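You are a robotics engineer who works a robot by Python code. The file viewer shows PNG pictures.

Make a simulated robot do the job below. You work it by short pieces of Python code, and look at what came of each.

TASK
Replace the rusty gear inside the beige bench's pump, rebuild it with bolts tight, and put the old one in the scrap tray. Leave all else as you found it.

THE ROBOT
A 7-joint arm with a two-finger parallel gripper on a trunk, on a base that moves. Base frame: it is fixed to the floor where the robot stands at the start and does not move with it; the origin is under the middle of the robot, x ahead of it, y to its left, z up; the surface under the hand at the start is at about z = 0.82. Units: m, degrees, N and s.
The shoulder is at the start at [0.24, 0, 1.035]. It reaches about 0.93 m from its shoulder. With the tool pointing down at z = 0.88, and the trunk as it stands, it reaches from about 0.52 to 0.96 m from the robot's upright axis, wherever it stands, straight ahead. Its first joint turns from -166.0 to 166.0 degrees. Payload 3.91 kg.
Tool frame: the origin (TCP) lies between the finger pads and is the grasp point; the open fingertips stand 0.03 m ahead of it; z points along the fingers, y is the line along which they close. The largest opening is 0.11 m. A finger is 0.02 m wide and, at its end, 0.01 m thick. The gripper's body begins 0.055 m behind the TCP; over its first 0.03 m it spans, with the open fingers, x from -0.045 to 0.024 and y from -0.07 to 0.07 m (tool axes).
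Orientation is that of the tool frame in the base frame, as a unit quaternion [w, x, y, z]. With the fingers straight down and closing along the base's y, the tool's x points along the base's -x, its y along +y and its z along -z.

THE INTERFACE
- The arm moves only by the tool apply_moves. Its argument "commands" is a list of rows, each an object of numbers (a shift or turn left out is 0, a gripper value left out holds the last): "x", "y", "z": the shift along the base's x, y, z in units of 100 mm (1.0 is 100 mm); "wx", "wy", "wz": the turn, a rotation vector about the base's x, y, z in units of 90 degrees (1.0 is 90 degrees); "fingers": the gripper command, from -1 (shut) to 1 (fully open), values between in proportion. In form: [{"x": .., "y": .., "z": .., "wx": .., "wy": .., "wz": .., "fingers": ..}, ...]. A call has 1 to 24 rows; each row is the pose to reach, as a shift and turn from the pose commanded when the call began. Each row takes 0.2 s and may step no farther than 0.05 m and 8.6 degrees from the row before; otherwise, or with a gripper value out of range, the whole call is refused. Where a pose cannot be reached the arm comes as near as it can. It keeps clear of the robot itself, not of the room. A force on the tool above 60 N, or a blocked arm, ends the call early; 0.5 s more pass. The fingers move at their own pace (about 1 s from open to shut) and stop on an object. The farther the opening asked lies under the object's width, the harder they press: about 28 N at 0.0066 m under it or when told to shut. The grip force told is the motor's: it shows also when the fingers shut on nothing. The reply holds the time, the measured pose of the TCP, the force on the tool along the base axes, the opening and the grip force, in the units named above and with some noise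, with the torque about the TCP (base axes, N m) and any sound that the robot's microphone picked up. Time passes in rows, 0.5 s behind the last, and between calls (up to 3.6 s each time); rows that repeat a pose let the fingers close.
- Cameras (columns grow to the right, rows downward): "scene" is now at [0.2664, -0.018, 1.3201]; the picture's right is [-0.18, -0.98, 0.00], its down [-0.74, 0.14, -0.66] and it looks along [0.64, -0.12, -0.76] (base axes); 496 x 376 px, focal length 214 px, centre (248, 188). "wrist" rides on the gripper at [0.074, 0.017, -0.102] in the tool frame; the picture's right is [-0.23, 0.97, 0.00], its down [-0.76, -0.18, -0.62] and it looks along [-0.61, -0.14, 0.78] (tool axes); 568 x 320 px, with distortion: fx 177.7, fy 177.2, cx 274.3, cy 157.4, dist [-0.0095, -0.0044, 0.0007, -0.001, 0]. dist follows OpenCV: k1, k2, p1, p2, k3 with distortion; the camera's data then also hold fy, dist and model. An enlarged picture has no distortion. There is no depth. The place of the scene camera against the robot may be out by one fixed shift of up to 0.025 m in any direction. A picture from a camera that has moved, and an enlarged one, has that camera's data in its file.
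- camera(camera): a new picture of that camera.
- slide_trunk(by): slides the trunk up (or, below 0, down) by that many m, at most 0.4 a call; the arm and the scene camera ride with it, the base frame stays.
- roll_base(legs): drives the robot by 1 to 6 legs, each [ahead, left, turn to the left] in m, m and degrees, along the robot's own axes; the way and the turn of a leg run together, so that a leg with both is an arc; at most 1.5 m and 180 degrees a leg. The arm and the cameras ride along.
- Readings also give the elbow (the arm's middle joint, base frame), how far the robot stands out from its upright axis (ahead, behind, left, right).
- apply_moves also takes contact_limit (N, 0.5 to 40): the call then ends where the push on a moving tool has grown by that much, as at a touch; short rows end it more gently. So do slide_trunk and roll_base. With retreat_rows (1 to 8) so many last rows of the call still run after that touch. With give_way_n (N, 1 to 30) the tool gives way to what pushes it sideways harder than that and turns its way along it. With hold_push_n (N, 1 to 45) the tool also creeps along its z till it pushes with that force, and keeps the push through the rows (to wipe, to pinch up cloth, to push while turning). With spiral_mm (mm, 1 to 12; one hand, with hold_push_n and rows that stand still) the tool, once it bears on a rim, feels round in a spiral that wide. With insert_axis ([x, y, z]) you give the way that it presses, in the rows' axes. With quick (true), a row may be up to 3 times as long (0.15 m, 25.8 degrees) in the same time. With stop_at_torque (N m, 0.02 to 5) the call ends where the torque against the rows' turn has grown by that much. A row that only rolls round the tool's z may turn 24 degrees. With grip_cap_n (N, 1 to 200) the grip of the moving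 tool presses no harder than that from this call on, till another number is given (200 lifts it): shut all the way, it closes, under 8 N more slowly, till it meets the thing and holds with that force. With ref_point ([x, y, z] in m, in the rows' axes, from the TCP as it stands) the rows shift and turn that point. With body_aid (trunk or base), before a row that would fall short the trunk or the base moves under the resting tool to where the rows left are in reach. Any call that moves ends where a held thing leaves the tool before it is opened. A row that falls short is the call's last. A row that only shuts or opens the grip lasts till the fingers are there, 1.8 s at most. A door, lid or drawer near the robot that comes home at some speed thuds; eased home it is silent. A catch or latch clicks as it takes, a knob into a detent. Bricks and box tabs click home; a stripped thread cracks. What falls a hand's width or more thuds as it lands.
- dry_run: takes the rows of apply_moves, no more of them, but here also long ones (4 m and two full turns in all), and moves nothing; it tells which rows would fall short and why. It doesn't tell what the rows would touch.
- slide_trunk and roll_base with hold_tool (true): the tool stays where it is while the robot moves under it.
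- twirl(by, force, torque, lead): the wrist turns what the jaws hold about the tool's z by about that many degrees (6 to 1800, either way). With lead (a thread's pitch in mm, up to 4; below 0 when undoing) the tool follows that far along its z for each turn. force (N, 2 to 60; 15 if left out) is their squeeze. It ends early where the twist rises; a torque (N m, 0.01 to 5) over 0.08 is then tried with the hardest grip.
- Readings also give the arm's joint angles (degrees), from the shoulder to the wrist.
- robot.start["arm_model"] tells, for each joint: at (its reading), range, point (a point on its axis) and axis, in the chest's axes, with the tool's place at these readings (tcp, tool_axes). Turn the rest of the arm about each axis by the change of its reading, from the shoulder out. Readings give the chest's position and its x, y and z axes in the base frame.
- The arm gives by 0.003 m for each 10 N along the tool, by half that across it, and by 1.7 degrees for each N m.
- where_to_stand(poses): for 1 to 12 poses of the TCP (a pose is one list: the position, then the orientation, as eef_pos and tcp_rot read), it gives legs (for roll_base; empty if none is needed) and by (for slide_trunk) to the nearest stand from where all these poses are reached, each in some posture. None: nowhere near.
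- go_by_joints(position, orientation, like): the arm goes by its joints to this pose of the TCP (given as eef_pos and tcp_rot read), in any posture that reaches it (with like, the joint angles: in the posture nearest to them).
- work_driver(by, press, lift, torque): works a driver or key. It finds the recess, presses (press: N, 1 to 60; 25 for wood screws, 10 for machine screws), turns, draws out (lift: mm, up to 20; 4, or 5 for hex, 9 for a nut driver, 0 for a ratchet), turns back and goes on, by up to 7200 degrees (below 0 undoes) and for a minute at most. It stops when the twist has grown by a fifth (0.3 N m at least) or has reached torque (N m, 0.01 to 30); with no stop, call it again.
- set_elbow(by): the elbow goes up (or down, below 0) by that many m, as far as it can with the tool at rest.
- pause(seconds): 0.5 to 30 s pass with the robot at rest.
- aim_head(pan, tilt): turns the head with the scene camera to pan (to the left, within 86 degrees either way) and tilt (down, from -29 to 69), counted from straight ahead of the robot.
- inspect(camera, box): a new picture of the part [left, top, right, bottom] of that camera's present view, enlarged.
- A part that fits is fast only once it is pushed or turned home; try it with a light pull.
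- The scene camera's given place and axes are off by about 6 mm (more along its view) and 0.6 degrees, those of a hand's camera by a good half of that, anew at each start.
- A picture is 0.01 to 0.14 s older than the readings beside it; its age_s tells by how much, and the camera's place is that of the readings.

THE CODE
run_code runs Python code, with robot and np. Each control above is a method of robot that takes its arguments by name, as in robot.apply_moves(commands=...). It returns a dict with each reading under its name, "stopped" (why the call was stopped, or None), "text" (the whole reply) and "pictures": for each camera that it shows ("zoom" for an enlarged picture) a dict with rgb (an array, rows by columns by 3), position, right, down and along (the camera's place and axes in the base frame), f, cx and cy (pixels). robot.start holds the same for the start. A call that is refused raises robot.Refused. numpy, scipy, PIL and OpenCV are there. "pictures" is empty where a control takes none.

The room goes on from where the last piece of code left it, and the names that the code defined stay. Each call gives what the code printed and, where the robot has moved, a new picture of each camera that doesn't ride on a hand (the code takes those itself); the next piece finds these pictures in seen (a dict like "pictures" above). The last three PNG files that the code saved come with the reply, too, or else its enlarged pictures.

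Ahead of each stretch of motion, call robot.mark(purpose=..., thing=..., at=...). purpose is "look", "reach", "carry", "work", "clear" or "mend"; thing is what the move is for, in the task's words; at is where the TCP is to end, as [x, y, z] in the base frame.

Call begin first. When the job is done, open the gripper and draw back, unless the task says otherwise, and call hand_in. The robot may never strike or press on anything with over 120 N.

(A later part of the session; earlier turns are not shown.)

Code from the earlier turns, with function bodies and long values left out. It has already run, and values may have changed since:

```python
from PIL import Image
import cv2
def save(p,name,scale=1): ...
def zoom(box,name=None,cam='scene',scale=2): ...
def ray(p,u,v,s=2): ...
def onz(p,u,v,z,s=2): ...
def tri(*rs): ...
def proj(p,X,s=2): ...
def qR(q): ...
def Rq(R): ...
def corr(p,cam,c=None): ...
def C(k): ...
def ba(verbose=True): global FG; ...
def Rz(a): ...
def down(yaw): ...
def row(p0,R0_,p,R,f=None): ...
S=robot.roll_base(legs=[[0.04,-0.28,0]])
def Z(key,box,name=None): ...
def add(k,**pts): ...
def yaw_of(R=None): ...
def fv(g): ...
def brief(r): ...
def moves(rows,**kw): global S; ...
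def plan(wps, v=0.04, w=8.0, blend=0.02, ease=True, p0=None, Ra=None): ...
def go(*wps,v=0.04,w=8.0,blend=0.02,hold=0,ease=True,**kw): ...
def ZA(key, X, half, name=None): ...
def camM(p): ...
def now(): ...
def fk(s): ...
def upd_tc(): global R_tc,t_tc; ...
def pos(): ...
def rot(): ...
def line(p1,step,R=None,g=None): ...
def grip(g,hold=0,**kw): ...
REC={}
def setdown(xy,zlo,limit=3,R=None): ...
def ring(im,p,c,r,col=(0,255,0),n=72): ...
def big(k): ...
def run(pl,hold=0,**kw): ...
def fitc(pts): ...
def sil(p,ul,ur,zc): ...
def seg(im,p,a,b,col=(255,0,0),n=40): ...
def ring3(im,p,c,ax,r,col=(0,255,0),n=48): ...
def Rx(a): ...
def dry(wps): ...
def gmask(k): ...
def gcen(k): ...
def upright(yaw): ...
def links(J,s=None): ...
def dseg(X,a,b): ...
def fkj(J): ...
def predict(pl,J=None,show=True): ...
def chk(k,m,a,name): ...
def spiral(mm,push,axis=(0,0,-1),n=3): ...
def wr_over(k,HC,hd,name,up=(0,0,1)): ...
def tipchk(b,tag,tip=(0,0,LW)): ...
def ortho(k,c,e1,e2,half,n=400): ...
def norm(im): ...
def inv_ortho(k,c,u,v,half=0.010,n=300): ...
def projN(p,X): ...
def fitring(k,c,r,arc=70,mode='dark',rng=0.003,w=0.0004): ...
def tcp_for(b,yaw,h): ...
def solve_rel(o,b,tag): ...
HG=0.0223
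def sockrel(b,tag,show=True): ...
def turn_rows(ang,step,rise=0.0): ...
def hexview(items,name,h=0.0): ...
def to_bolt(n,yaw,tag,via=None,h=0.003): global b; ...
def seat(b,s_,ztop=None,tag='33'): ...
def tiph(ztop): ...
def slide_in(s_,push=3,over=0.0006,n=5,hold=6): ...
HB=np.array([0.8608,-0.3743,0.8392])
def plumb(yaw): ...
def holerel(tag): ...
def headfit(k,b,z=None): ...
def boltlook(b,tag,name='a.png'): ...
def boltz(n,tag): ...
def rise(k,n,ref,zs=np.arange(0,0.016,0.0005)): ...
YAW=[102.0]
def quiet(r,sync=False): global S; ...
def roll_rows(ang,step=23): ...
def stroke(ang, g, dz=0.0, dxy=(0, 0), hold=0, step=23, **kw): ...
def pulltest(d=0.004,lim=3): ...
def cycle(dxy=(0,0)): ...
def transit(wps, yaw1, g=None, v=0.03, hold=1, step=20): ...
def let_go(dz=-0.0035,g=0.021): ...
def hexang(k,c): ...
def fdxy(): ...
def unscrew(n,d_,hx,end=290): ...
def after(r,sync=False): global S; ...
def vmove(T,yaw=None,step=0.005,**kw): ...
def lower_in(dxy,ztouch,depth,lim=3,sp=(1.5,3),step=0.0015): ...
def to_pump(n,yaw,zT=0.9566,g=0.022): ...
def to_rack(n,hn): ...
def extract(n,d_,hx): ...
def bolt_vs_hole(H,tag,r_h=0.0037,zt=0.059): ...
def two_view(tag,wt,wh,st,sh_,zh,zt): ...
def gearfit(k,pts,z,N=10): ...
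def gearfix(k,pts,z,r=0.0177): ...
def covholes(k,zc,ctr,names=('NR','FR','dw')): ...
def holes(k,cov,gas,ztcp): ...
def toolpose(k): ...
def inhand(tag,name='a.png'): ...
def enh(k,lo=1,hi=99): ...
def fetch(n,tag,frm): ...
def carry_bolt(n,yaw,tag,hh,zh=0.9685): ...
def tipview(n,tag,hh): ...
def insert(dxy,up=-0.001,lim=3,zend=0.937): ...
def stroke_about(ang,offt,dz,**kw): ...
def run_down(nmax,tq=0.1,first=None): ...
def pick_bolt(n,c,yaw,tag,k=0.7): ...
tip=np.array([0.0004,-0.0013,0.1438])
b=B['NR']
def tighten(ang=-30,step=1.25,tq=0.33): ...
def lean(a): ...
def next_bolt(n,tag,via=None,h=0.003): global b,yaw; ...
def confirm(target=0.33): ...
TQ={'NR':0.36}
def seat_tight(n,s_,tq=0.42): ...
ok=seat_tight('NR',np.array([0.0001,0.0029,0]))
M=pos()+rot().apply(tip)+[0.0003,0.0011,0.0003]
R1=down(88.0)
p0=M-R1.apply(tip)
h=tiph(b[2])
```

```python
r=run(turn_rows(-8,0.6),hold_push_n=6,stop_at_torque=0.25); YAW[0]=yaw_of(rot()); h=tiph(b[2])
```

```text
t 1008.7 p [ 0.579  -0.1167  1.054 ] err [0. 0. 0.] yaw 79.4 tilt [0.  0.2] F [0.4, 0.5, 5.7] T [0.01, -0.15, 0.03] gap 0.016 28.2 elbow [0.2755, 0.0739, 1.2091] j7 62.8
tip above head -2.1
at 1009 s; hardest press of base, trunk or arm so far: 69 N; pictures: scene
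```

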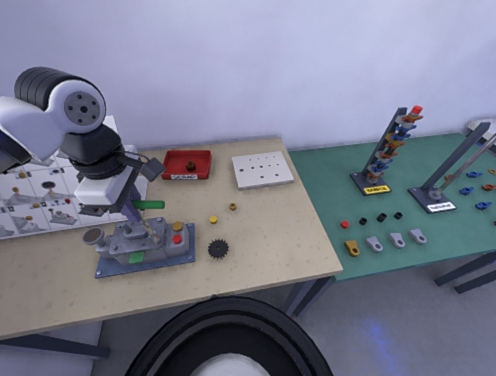

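```python
s_=sockrel(b,'119',show=True)
def hexdraw(k,c,a0,name,zs=(0.9058,0.9119),box=None):
    im=enh(k)
    for z,col in zip(zs,((255,0,0),(0,255,0))):
        for j in range(6):
            an=np.radians(a0+60*j); u,v=proj(C(k),np.array([c[0]+0.00577*np.cos(an),c[1]+0.00577*np.sin(an),z])); cv2.circle(im,(int(round(u)),int(round(v))),2,col,-1)
    u,v=proj(C(k),np.array([c[0],c[1],0.909])); I=Image.fromarray(im).crop((int(u-130),int(v-110),int(u+130),int(v+110))).resize((780,660),Image.LANCZOS); return I
I1=hexdraw('w116',(0.5803,-0.1195),30,''); I2=hexdraw('s116',(0.5801,-0.1193),30,''); I3=hexdraw('s112',(0.5801,-0.1193),30,''); I4=hexdraw('w114',(0.5805,-0.0212),30,'')
W=Image.new('RGB',(1560,1320)); W.paste(I1,(0,0)); W.paste(I2,(780,0)); W.paste(I3,(780,660)); W.paste(I4,(0,660)); W.save('c.png')
```

```text
s119 groove-model [ 1.5 -1.7] 0.16 washer-model [-0.5  0.3] 0.07 REL [0.77 0.49] tip z above head -2.1
w119 groove-model [ 0.1 -1. ] 0.14 washer-model [-1.   0.8] 0.07 REL [-0.16  0.67] tip z above head -2.1
rel xy, dz (mm) [-0.35  0.01  1.76] resid [0.25]
at 1009 s; hardest press of base, trunk or arm so far: 69 N; pictures: a.png, b.png, c.png
```

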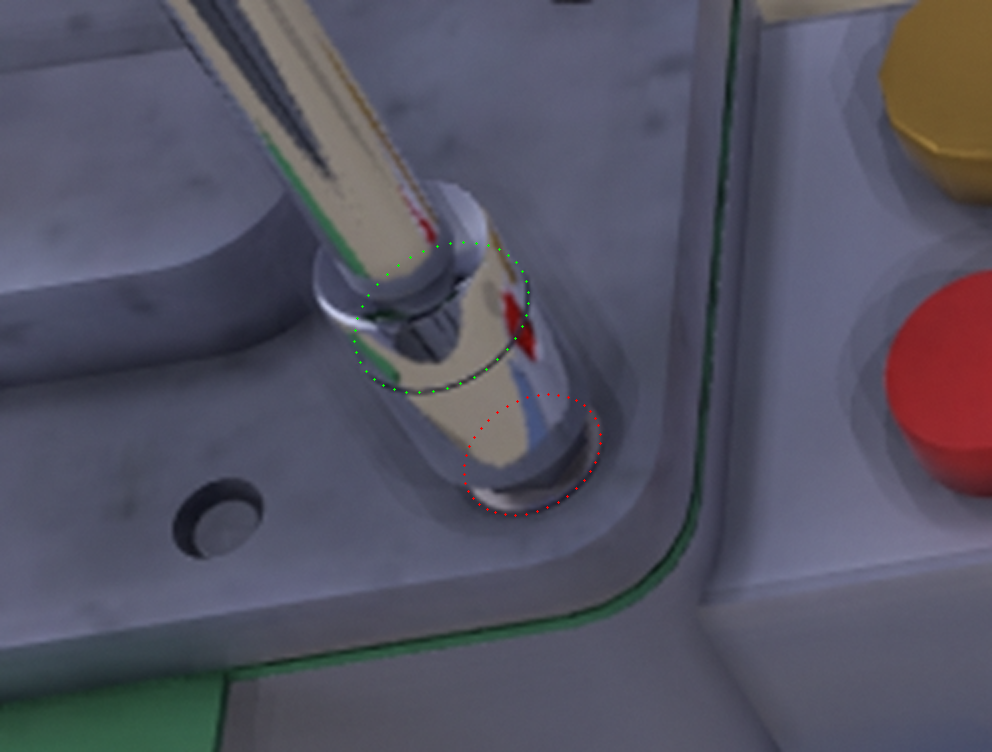

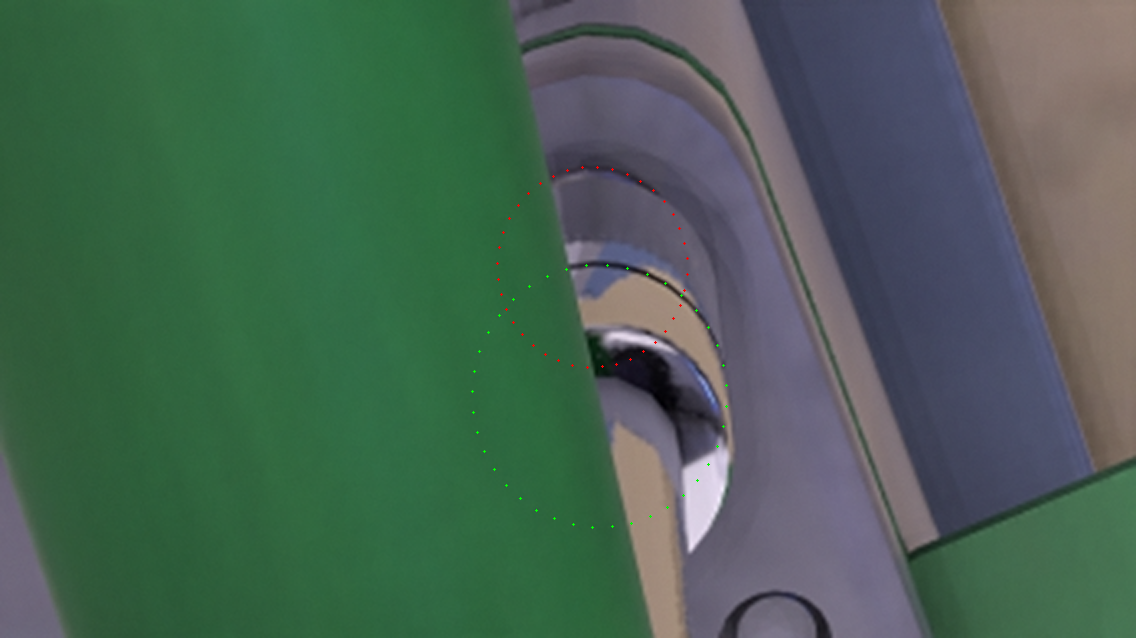

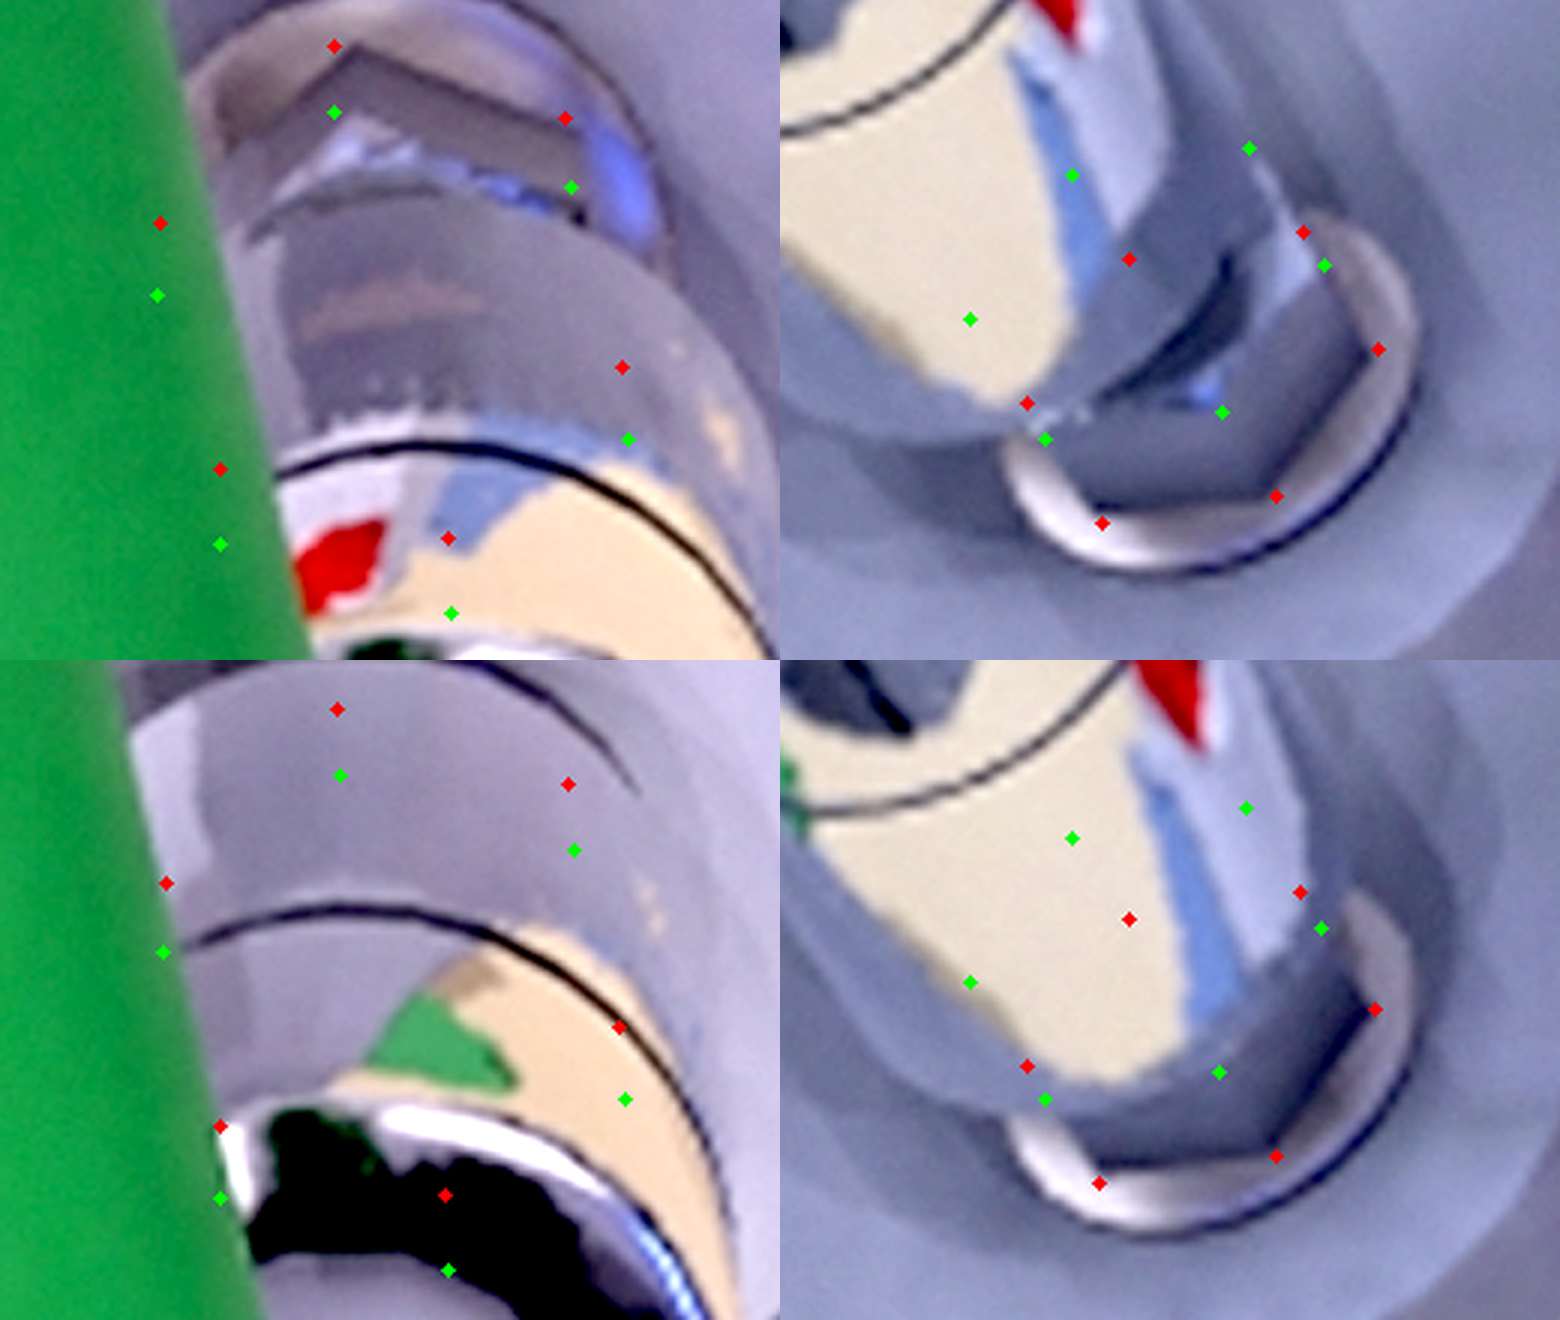

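```python
tip+=np.r_[rot().inv().apply([0.0001,-0.0010,0])[:2],-0.001]; print(tip)
M=pos()+rot().apply(tip)+[0.0002,-0.0001,0.0012]; R1=down(86.8); p0=M-R1.apply(tip)
run([(p0,R1,None)]); YAW[0]=86.8
spiral(1,4); h=tiph(b[2]); YAW[0]=yaw_of(rot())
```

```text
[ 0.0017 -0.0006  0.1428]
t 1009.2 p [ 0.5792 -0.1172  1.0548] err [ 0.1 -0.9 -0.4] yaw 86.5 tilt [-0.   0.2] F [-0.5, -1.0, 2.0] T [-0.05, 0.02, 0.0] gap 0.0159 28.3 elbow [0.2748, 0.0727, 1.2174] j7 56.3
t 1012.8 p [ 0.5802 -0.1176  1.0484] err [0. 0. 0.] yaw 87.2 tilt [0.1 0.1] F [0.5, 0.5, -1.3] T [-0.04, -0.02, -0.01] gap 0.0159 27.7 elbow [0.2737, 0.0724, 1.2145] j7 55.6
   > mean force: [0.02, -0.19, 1.06]
   > the tool went since the first touch: [0.0006, 0.0001, -0.007]
   > stopped in row 3: it sank and bears again, or is held from two sides; the commanded pose is now the measured o
tip above head -6.7
at 1013 s; hardest press of base, trunk or arm so far: 69 N; pictures: scene
```

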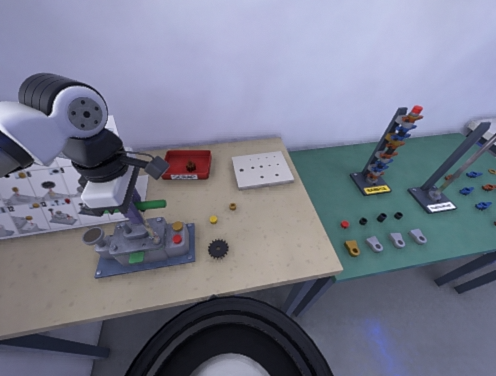

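```python
r=tighten(-30,1.3,0.42)
if r['stopped']: r=lean(-float(np.clip((0.40-S['ft_torque'][2])/0.18,0.6,2.0)))
```

```text
t 1016.4 p [ 0.5799 -0.1174  1.0468] err [-0.9 -0.1 -1.6] yaw 75.1 tilt [0.2 0. ] F [0.2, 0.1, 0.0] T [-0.02, -0.03, 0.06] gap 0.016 27.9 elbow [0.2749, 0.0772, 1.1991] j7 66.8
   > stopped in row 12: the torque grew by the amount asked; the commanded pose is now the measured one
turned -12.1 Tz 0.06 stopped in row 12: the torque grew by the amount asked; the commanded pose is now the measured one
t 1017.7 p [ 0.5792 -0.1162  1.0464] err [-1.6  1.2 -2.1] yaw 74.1 tilt [-0.  -0.2] F [0.2, -2.1, -2.4] T [0.05, -0.02, 0.43] gap 0.016 28.1 elbow [0.2804, 0.0768, 1.2011] j7 67.9
   > mean force: [-0.29, -0.99, -2.88]
cmd 73.20 meas 74.15 (moved -0.92) Tz 0.43
at 1018 s; hardest press of base, trunk or arm so far: 69 N; pictures: scene
```

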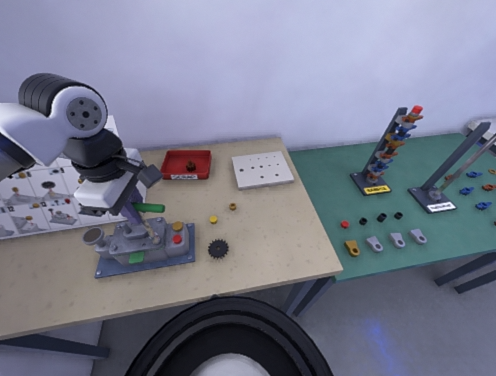

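```python
TQ['NR']=0.43
ZA('s120',HB+[0,-0.012,0.006],21)
for r_ in (0.008,0.0085,0.009,0.0095):
    print(r_,fitring('s120',HB,r_,180,mode='hole',rng=0.004,w=0.0003))
print(fitring('s120',HB+[0.0048,-0.0424,0],0.0065,180,mode='hole',rng=0.004,w=0.0003))
print('socket in hole',fitring('s111',np.array([0.860,-0.373,0.8463]),0.0083,65,rng=0.004), fitring('s111',HB+[0.0048,-0.0424,0],0.0065,180,mode='hole',rng=0.004,w=0.0003))
Image.fromarray(big('s120')).save('a.png')
print(REC['wr_side'],REC['wr_from'])
```

```text
0.008 (array([ 0.8597, -0.3719,  0.8392]), np.float64(0.24244329683561772))
0.0085 (array([ 0.8593, -0.3718,  0.8392]), np.float64(0.24715636374449704))
0.009 (array([ 0.8596, -0.3719,  0.8392]), np.float64(0.1730507109707357))
0.0095 (array([ 0.8605, -0.3706,  0.8392]), np.float64(0.09985213735108917))
(array([ 0.8649, -0.4148,  0.8392]), np.float64(0.24907116360958784))
socket in hole (array([ 0.8587, -0.372 ,  0.8463]), np.float64(0.0026379618302051077)) (array([ 0.865 , -0.4147,  0.8392]), np.float64(0.23370279679182282))
(array([ 0.8518, -0.3512,  0.8995]), Rotation.from_matrix(array([[ 0.1978, -0.9389,  0.2818],
                            [-0.5344, -0.3443, -0.772 ],
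                            [ 0.8218,  0.0021, -0.5698]]))) (array([ 0.6189, -0.3906,  0.8521]), Rotation.from_matrix(array([[-0.0265, -0.9996,  0.0132],
                            [-0.8199,  0.0293,  0.5717],
                            [-0.5719,  0.0044, -0.8203]])), array([ 0.619 , -0.3915,  0.852 ]), Rotation.from_matrix(array([[-0.0245, -0.9996,  0.0172],
                            [-0.8188,  0.03  ,  0.5733],
                            [-0.5736,  0.    , -0.8192]])))
at 1018 s; hardest press of base, trunk or arm so far: 69 N; pictures: a.png
```

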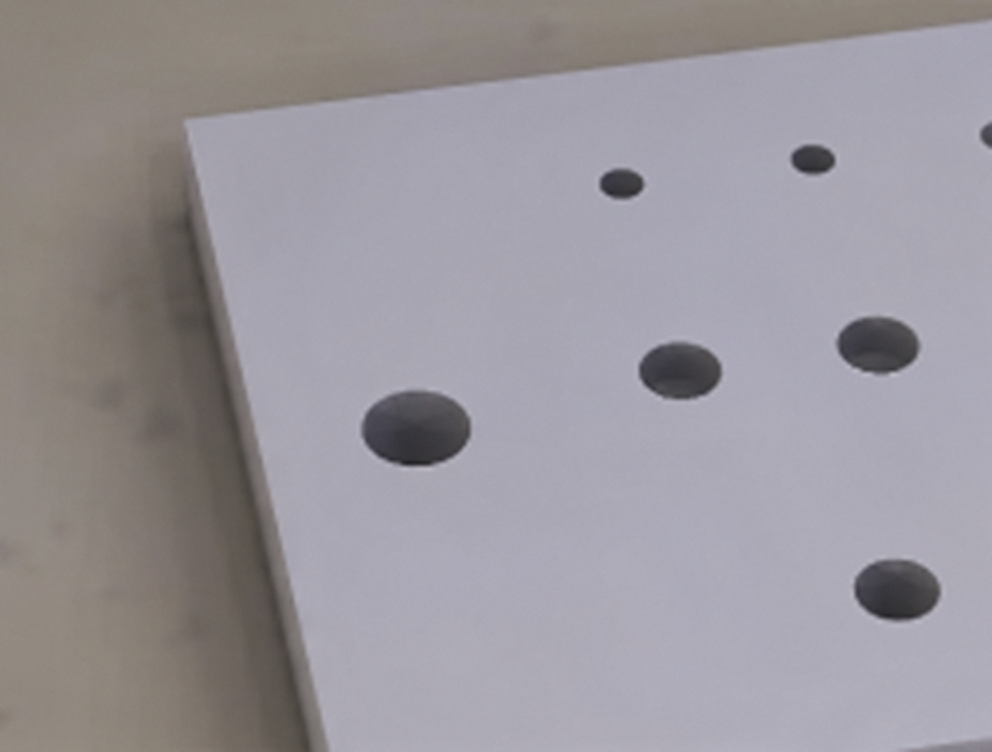

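```python
HB=np.array([0.8592,-0.3717,0.8392])
run(turn_rows(3.0,3.0))
T=tcp_for(HB,21,0.005)
robot.mark(purpose='carry',thing='T-wrench: stand it in the rack to regrip it',at=list(tcp_for(HB,21,-0.015)))
up=pos()+[0,0,0.016]
pl=plan([(up,)],v=0.01,ease=False)+plan([(up+[0.01,-0.015,0.02],),([0.76,-0.28,1.06],down(35)),(T+[0,0,0.03],down(21)),(T,)],p0=up,v=0.04,blend=0.02); predict(pl); run(pl,hold=1); YAW[0]=21
def holerel2(tag):
    p,R=now(); d=R.apply([0,0,1]); M=p+R.apply(tip); out={}
    for k,h,nm in(('s'+tag,21,'a.png'),('w'+tag,30,'b.png')):
        ZA(k,HB+[0,0,0.010],h); gv,s1=fitring(k,M-d*HG,0.0083,65); ws,s2=fitring(k,HB,0.0084,60,mode='hole',rng=0.003,w=0.0003)
        rel=(gv+d*HG-ws)[:2]; out[k[0]]=rel; print(k,'groove-model',((gv-(M-d*HG))[:2]*1e3).round(1),'%.2f'%s1,'hole-model',((ws-HB)[:2]*1e3).round(1),'%.2f'%s2,'REL',(rel*1e3).round(2),'tip z above %.1f'%((M[2]-HB[2])*1e3))
        im=big(k); ring(im,C(k),gv,0.0083,n=24); ring(im,C(k),ws,0.0084,(255,0,0),24); Image.fromarray(im).save(nm)
    return solve_rel(out,HB,tag)
s_=holerel2('121')
```

```text
t 1018.2 p [ 0.58   -0.1158  1.0471] err [-0.8  1.5 -1.3] yaw 76.1 tilt [ 0.  -0.1] F [-1.1, -0.1, -1.0] T [-0.01, 0.02, 0.01] gap 0.016 28.2 elbow [0.2799, 0.0764, 1.2015] j7 66.1
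pred J [-32.  97.  90.  82.  83.  91. 109.] min shaft 0.233 sheet 0.222 elbow z 1.181
t 1021.4 p [ 0.8596 -0.3725  0.986 ] err [-0.9 -1.9 -1. ] yaw 20.9 tilt [-0.1  0.1] F [-0.6, 0.4, -1.3] T [-0.01, 0.02, 0.04] gap 0.016 27.8 elbow [0.602, -0.1203, 1.1694] j7 109.1
s121 groove-model [0.8 0.1] 0.04 hole-model [-0.  -0.2] 0.25 REL [-0.43 -1.34] tip z above 4.0
w121 groove-model [-0.5  0.1] 0.16 hole-model [-1.  -0.6] 0.14 REL [-0.7  -0.95] tip z above 4.0
rel xy, dz (mm) [-0.88 -1.12  0.46] resid [0.21]
at 1021 s; hardest press of base, trunk or arm so far: 69 N; pictures: scene, a.png, b.png
```

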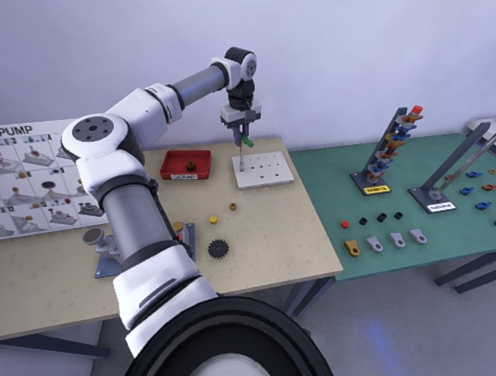

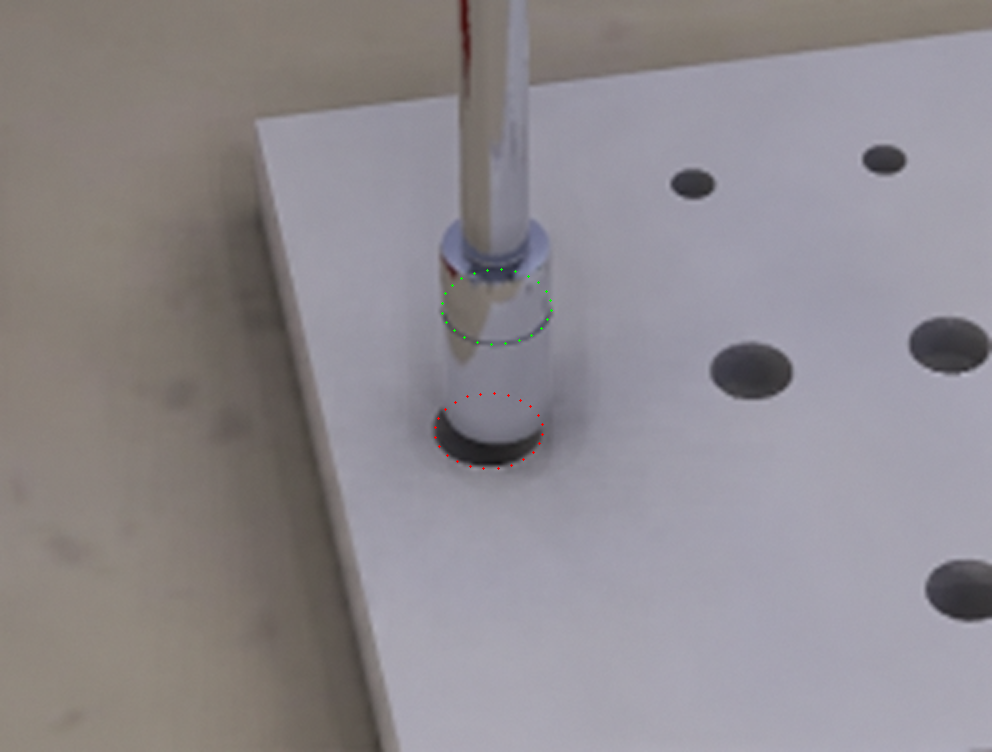

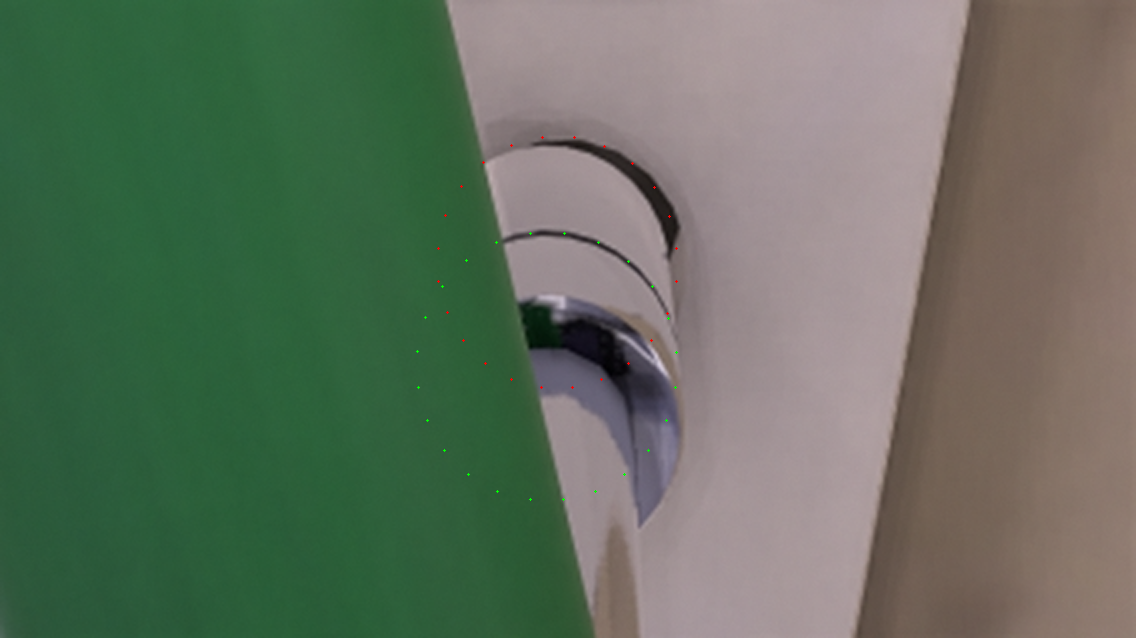

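```python
e=now()[0]-pos(); dxy=-s_[:2]+0.3*e[:2]; print(dxy)
p0=pos()+[dxy[0],dxy[1],-0.001]
r=run([(p0,rot(),None)]+[(p0+[0,0,-0.001*i],rot(),None) for i in range(1,24)],contact_limit=4)
h=tiph(HB[2])
if h>-0.004: s_=holerel2('122')
```

```text
[0.0006 0.0005]
t 1023.5 p [ 0.861  -0.3699  0.9814] err [-0.2  0.1 -0. ] yaw 20.9 tilt [-0.1  0.1] F [-0.5, -0.7, 0.2] T [-0.03, 0.0, 0.02] gap 0.016 28.4 elbow [0.6019, -0.1195, 1.1647] j7 109.2
   > stopped in row 8: the force on the tool changed by as much as was asked; the commanded pose now lies on the ro
tip above head -0.6
s122 groove-model [-0.6 -0.5] 0.04 hole-model [ 0.2 -0.1] 0.22 REL [-0.45  0.42] tip z above -0.6
w122 groove-model [-0.5  0.2] 0.16 hole-model [-0.3  1.4] 0.12 REL [ 0.06 -0.3 ] tip z above -0.6
rel xy, dz (mm) [ 0.39  0.01 -0.86] resid [0.4]
at 1024 s; hardest press of base, trunk or arm so far: 69 N; pictures: scene, a.png, b.png
```

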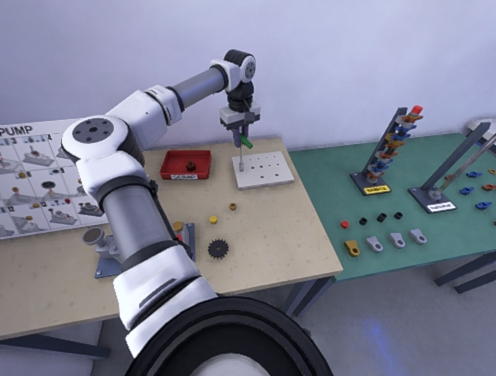

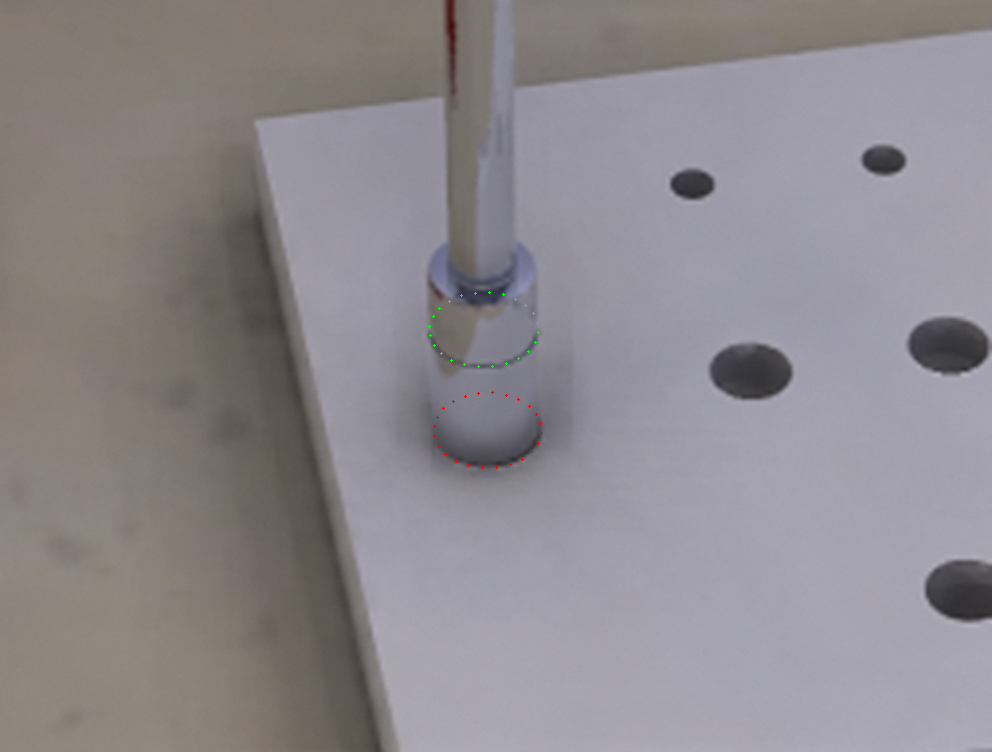

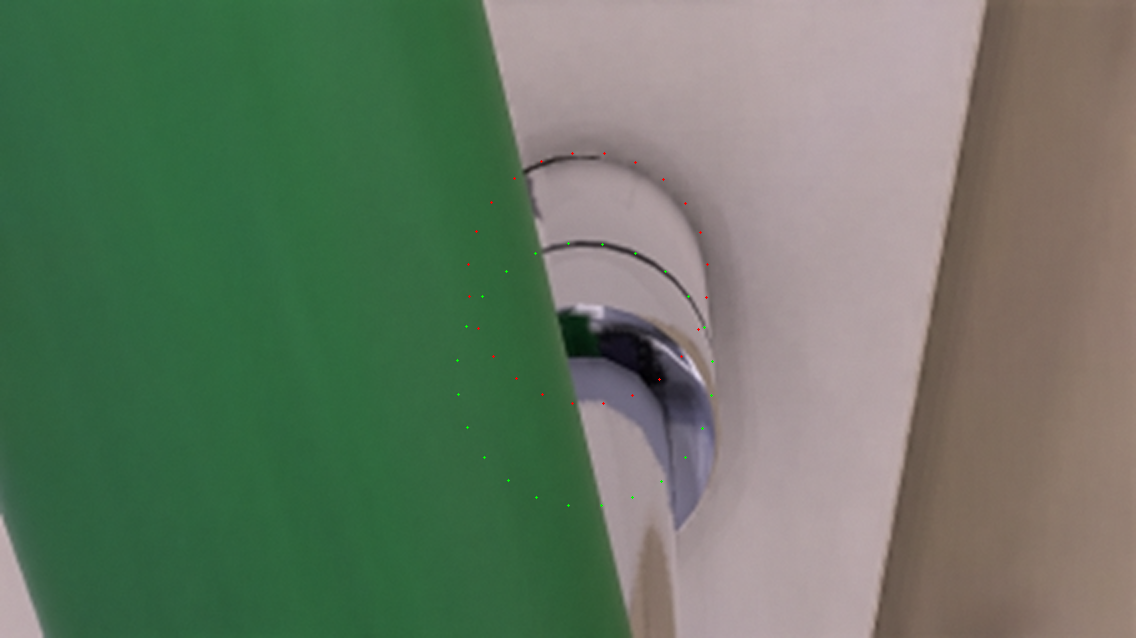

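```python
run([(pos()+[-0.0003,-0.0005,0.0001],rot(),None)])
spiral(1,4); h=tiph(HB[2]); YAW[0]=yaw_of(rot())
```

```text
t 1023.9 p [ 0.8599 -0.3696  0.9824] err [-0.9  0.9  0.8] yaw 20.9 tilt [-0.   0.1] F [0.5, -0.4, -1.4] T [-0.02, -0.07, 0.05] gap 0.016 28.0 elbow [0.6029, -0.1166, 1.1666] j7 109.1
t 1040.9 p [ 0.8604 -0.3698  0.9813] err [0. 0. 0.] yaw 20.4 tilt [-0.2  0.1] F [1.5, -0.2, 2.3] T [0.06, -0.04, 0.0] gap 0.0159 28.1 elbow [0.6017, -0.1161, 1.1669] j7 109.7
   > mean force: [0.27, -0.08, 2.54]
   > the tool went since the first touch: [0.0006, 0.0001, -0.0001]
tip above head -0.7
at 1041 s; hardest press of base, trunk or arm so far: 69 N; pictures: scene
```

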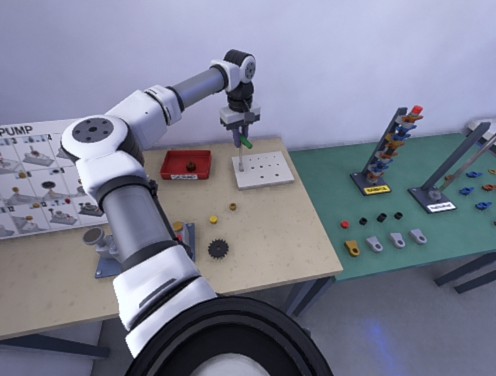

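```python
s_=holerel2('123')
ZA('s123b',HB+[0,0,0.003],8); Image.fromarray(enh('s123b')).save('c.png')
```

```text
s123 groove-model [0.7 1. ] 0.03 hole-model [0.  0.8] 0.19 REL [0.11 1.12] tip z above -0.7
w123 groove-model [-0.1  1.5] 0.16 hole-model [-0.9  2.5] 0.11 REL [ 0.26 -0.11] tip z above -0.7
rel xy, dz (mm) [ 0.58  0.46 -0.58] resid [0.81]
at 1041 s; hardest press of base, trunk or arm so far: 69 N; pictures: a.png, b.png, c.png
```

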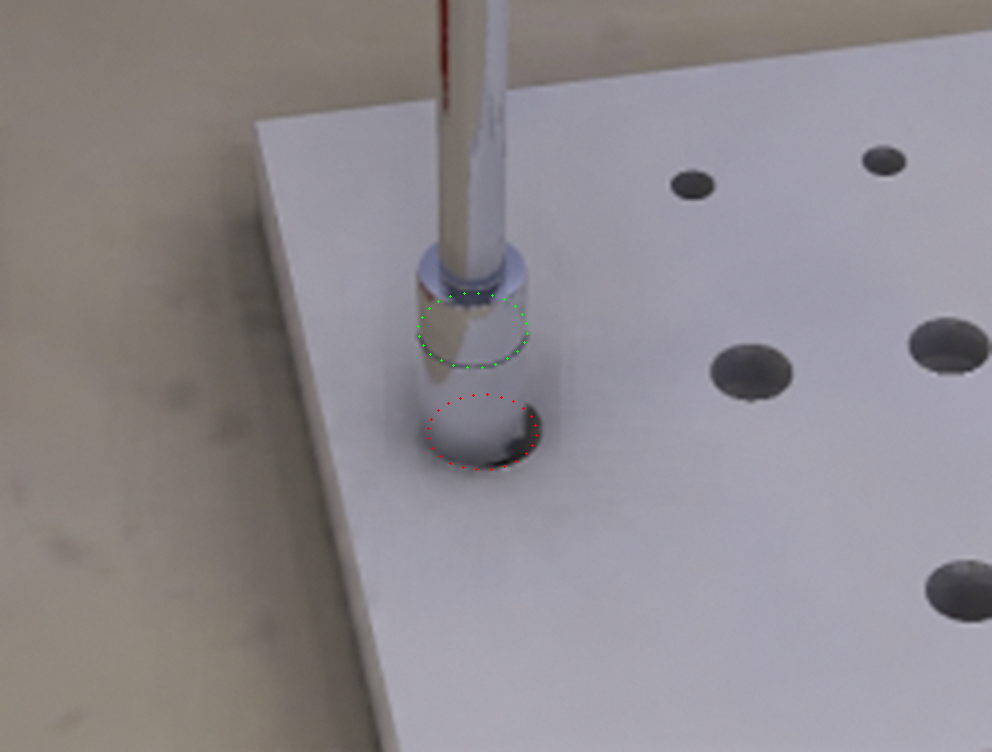

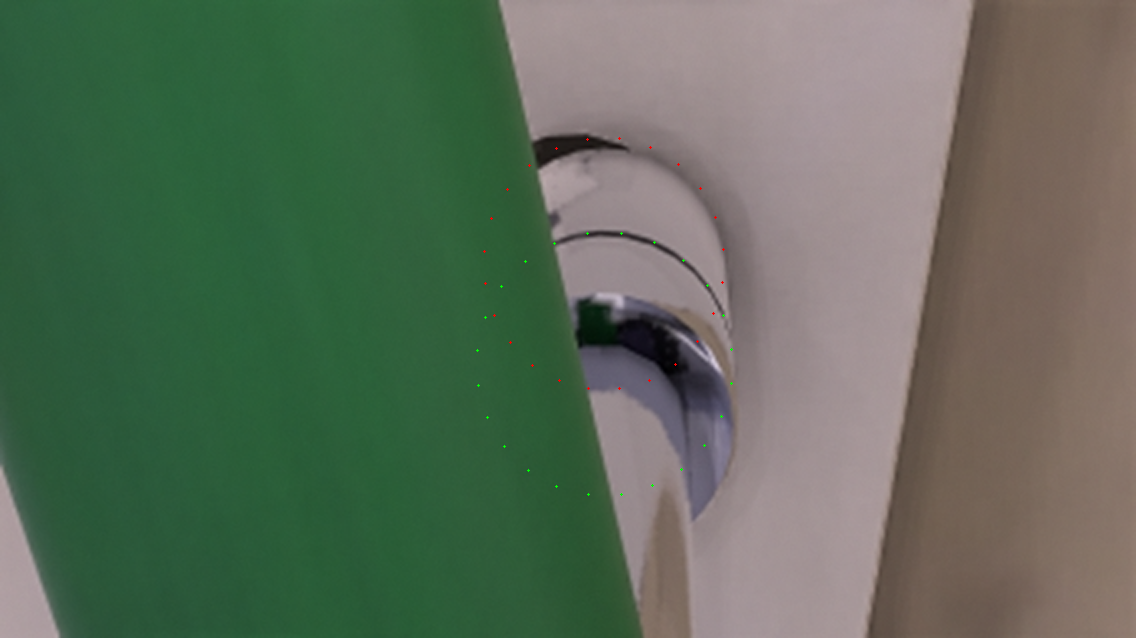

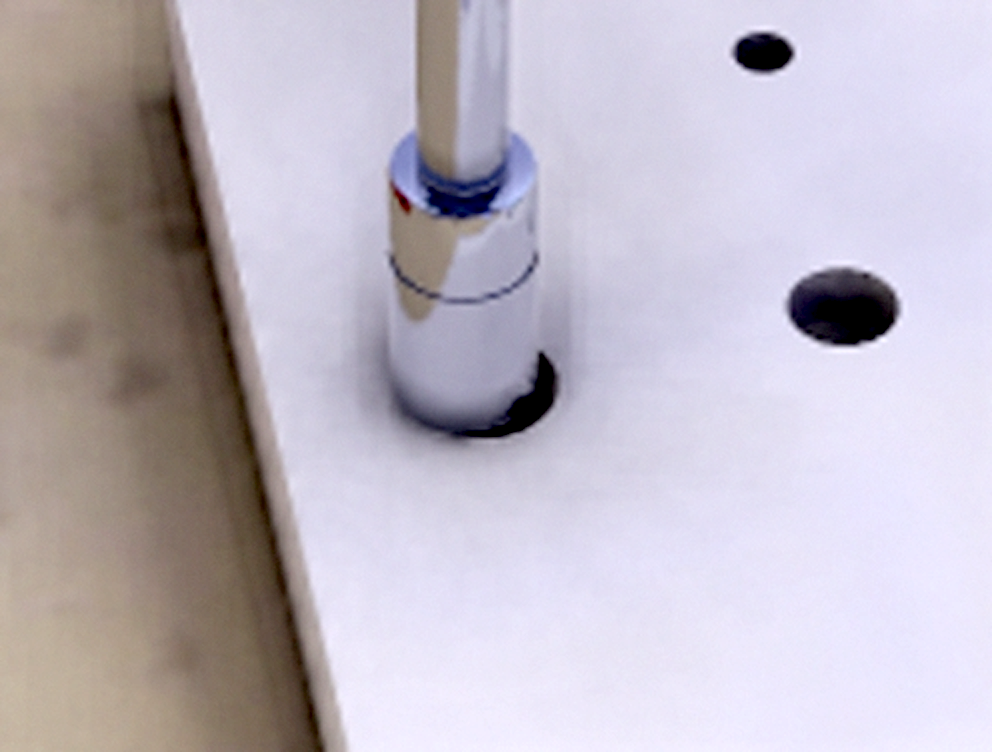

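```python
robot.mark(purpose='mend',thing='T-wrench: centre it on the rack hole',at=list(pos()+[0,-0.002,-0.015]))
tip[:2]+=rot().inv().apply([-0.0002,0.0015,0])[:2]
p0=pos()+[-0.0003,-0.0021,0.0016]
r=run([(pos()+[0,0,0.0016],rot(),None),(p0,rot(),None)],hold=1)
def holerel3(tag):
    p,R=now(); d=R.apply([0,0,1]); M=p+R.apply(tip)
    k='s'+tag; ZA(k,HB+[0,-0.012,0.006],12); gv,s1=fitring(k,M-d*HG,0.0083,65,w=0.0003); m1=np.array([0.8649,-0.4148,0.8392]); ws,s2=fitring(k,m1,0.0065,180,mode='hole',rng=0.003,w=0.0003); ws=ws-m1+np.array([0.8594,-0.3718,0.8392])
    print(k,'REL',((gv+d*HG-ws)[:2]*1e3).round(2),'%.2f %.2f'%(s1,s2),'tip z above %.1f'%((M[2]-HB[2])*1e3))
    im=enh(k); ring(im,C(k),ws,0.0084,(255,0,0),24); Image.fromarray(im).save('a.png')
    k='w'+tag; ZA(k,HB+[0,0,0.010],22); Image.fromarray(enh(k)).save('b.png')
holerel3('124')
```

```text
t 1041.5 p [ 0.8596 -0.3717  0.9816] err [-0.5  0.2 -1.3] yaw 20.9 tilt [-0.2  0.1] F [-0.5, -0.1, -1.4] T [-0.03, -0.02, 0.02] gap 0.0159 28.2 elbow [0.6012, -0.1193, 1.1661] j7 109.0
s124 REL [-1.   -0.46] 0.03 0.25 tip z above -0.4
at 1042 s; hardest press of base, trunk or arm so far: 69 N; pictures: scene, a.png, b.png
```

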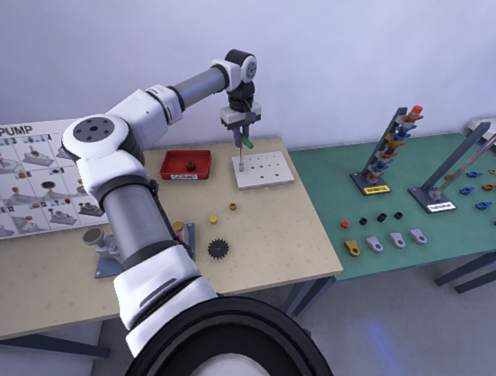

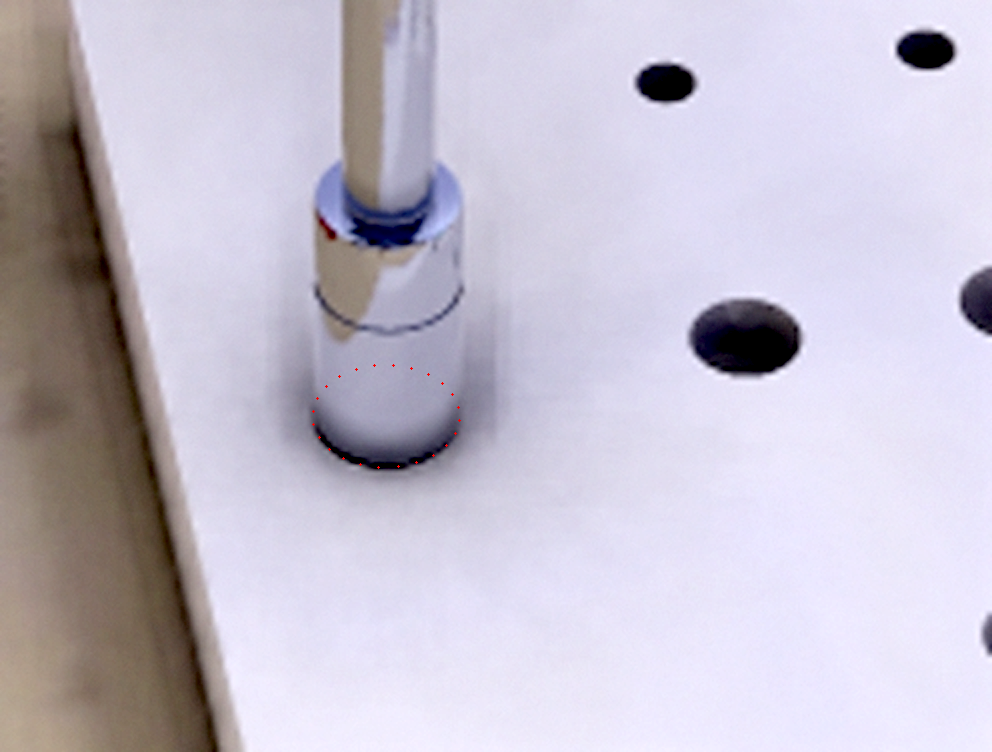

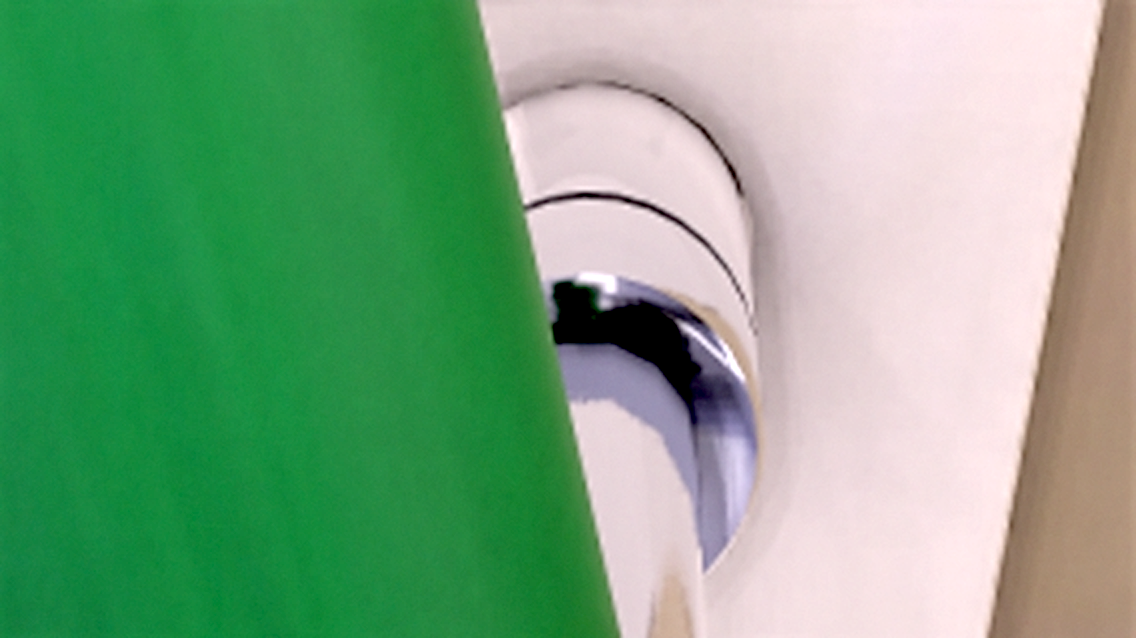

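```python
robot.mark(purpose='carry',thing='T-wrench: stand it in the rack to regrip it',at=list(pos()+[0,0,-0.016]))
p0=pos()
r=run([(p0+[0,0,-0.002*i],rot(),None) for i in range(1,12)],contact_limit=5)
h=tiph(HB[2])
if h>-0.004: holerel3('125')
```

```text
t 1044.2 p [ 0.8608 -0.3715  0.9673] err [0.7 0.4 0. ] yaw 20.9 tilt [0.1 0. ] F [-0.6, -0.2, 1.3] T [0.03, 0.01, -0.01] gap 0.0159 28.3 elbow [0.6053, -0.1236, 1.1593] j7 108.8
   > stopped in row 11: the force on the tool changed by as much as was asked; the commanded pose now lies on the r
tip above head -14.7
at 1044 s; hardest press of base, trunk or arm so far: 69 N; pictures: scene
```

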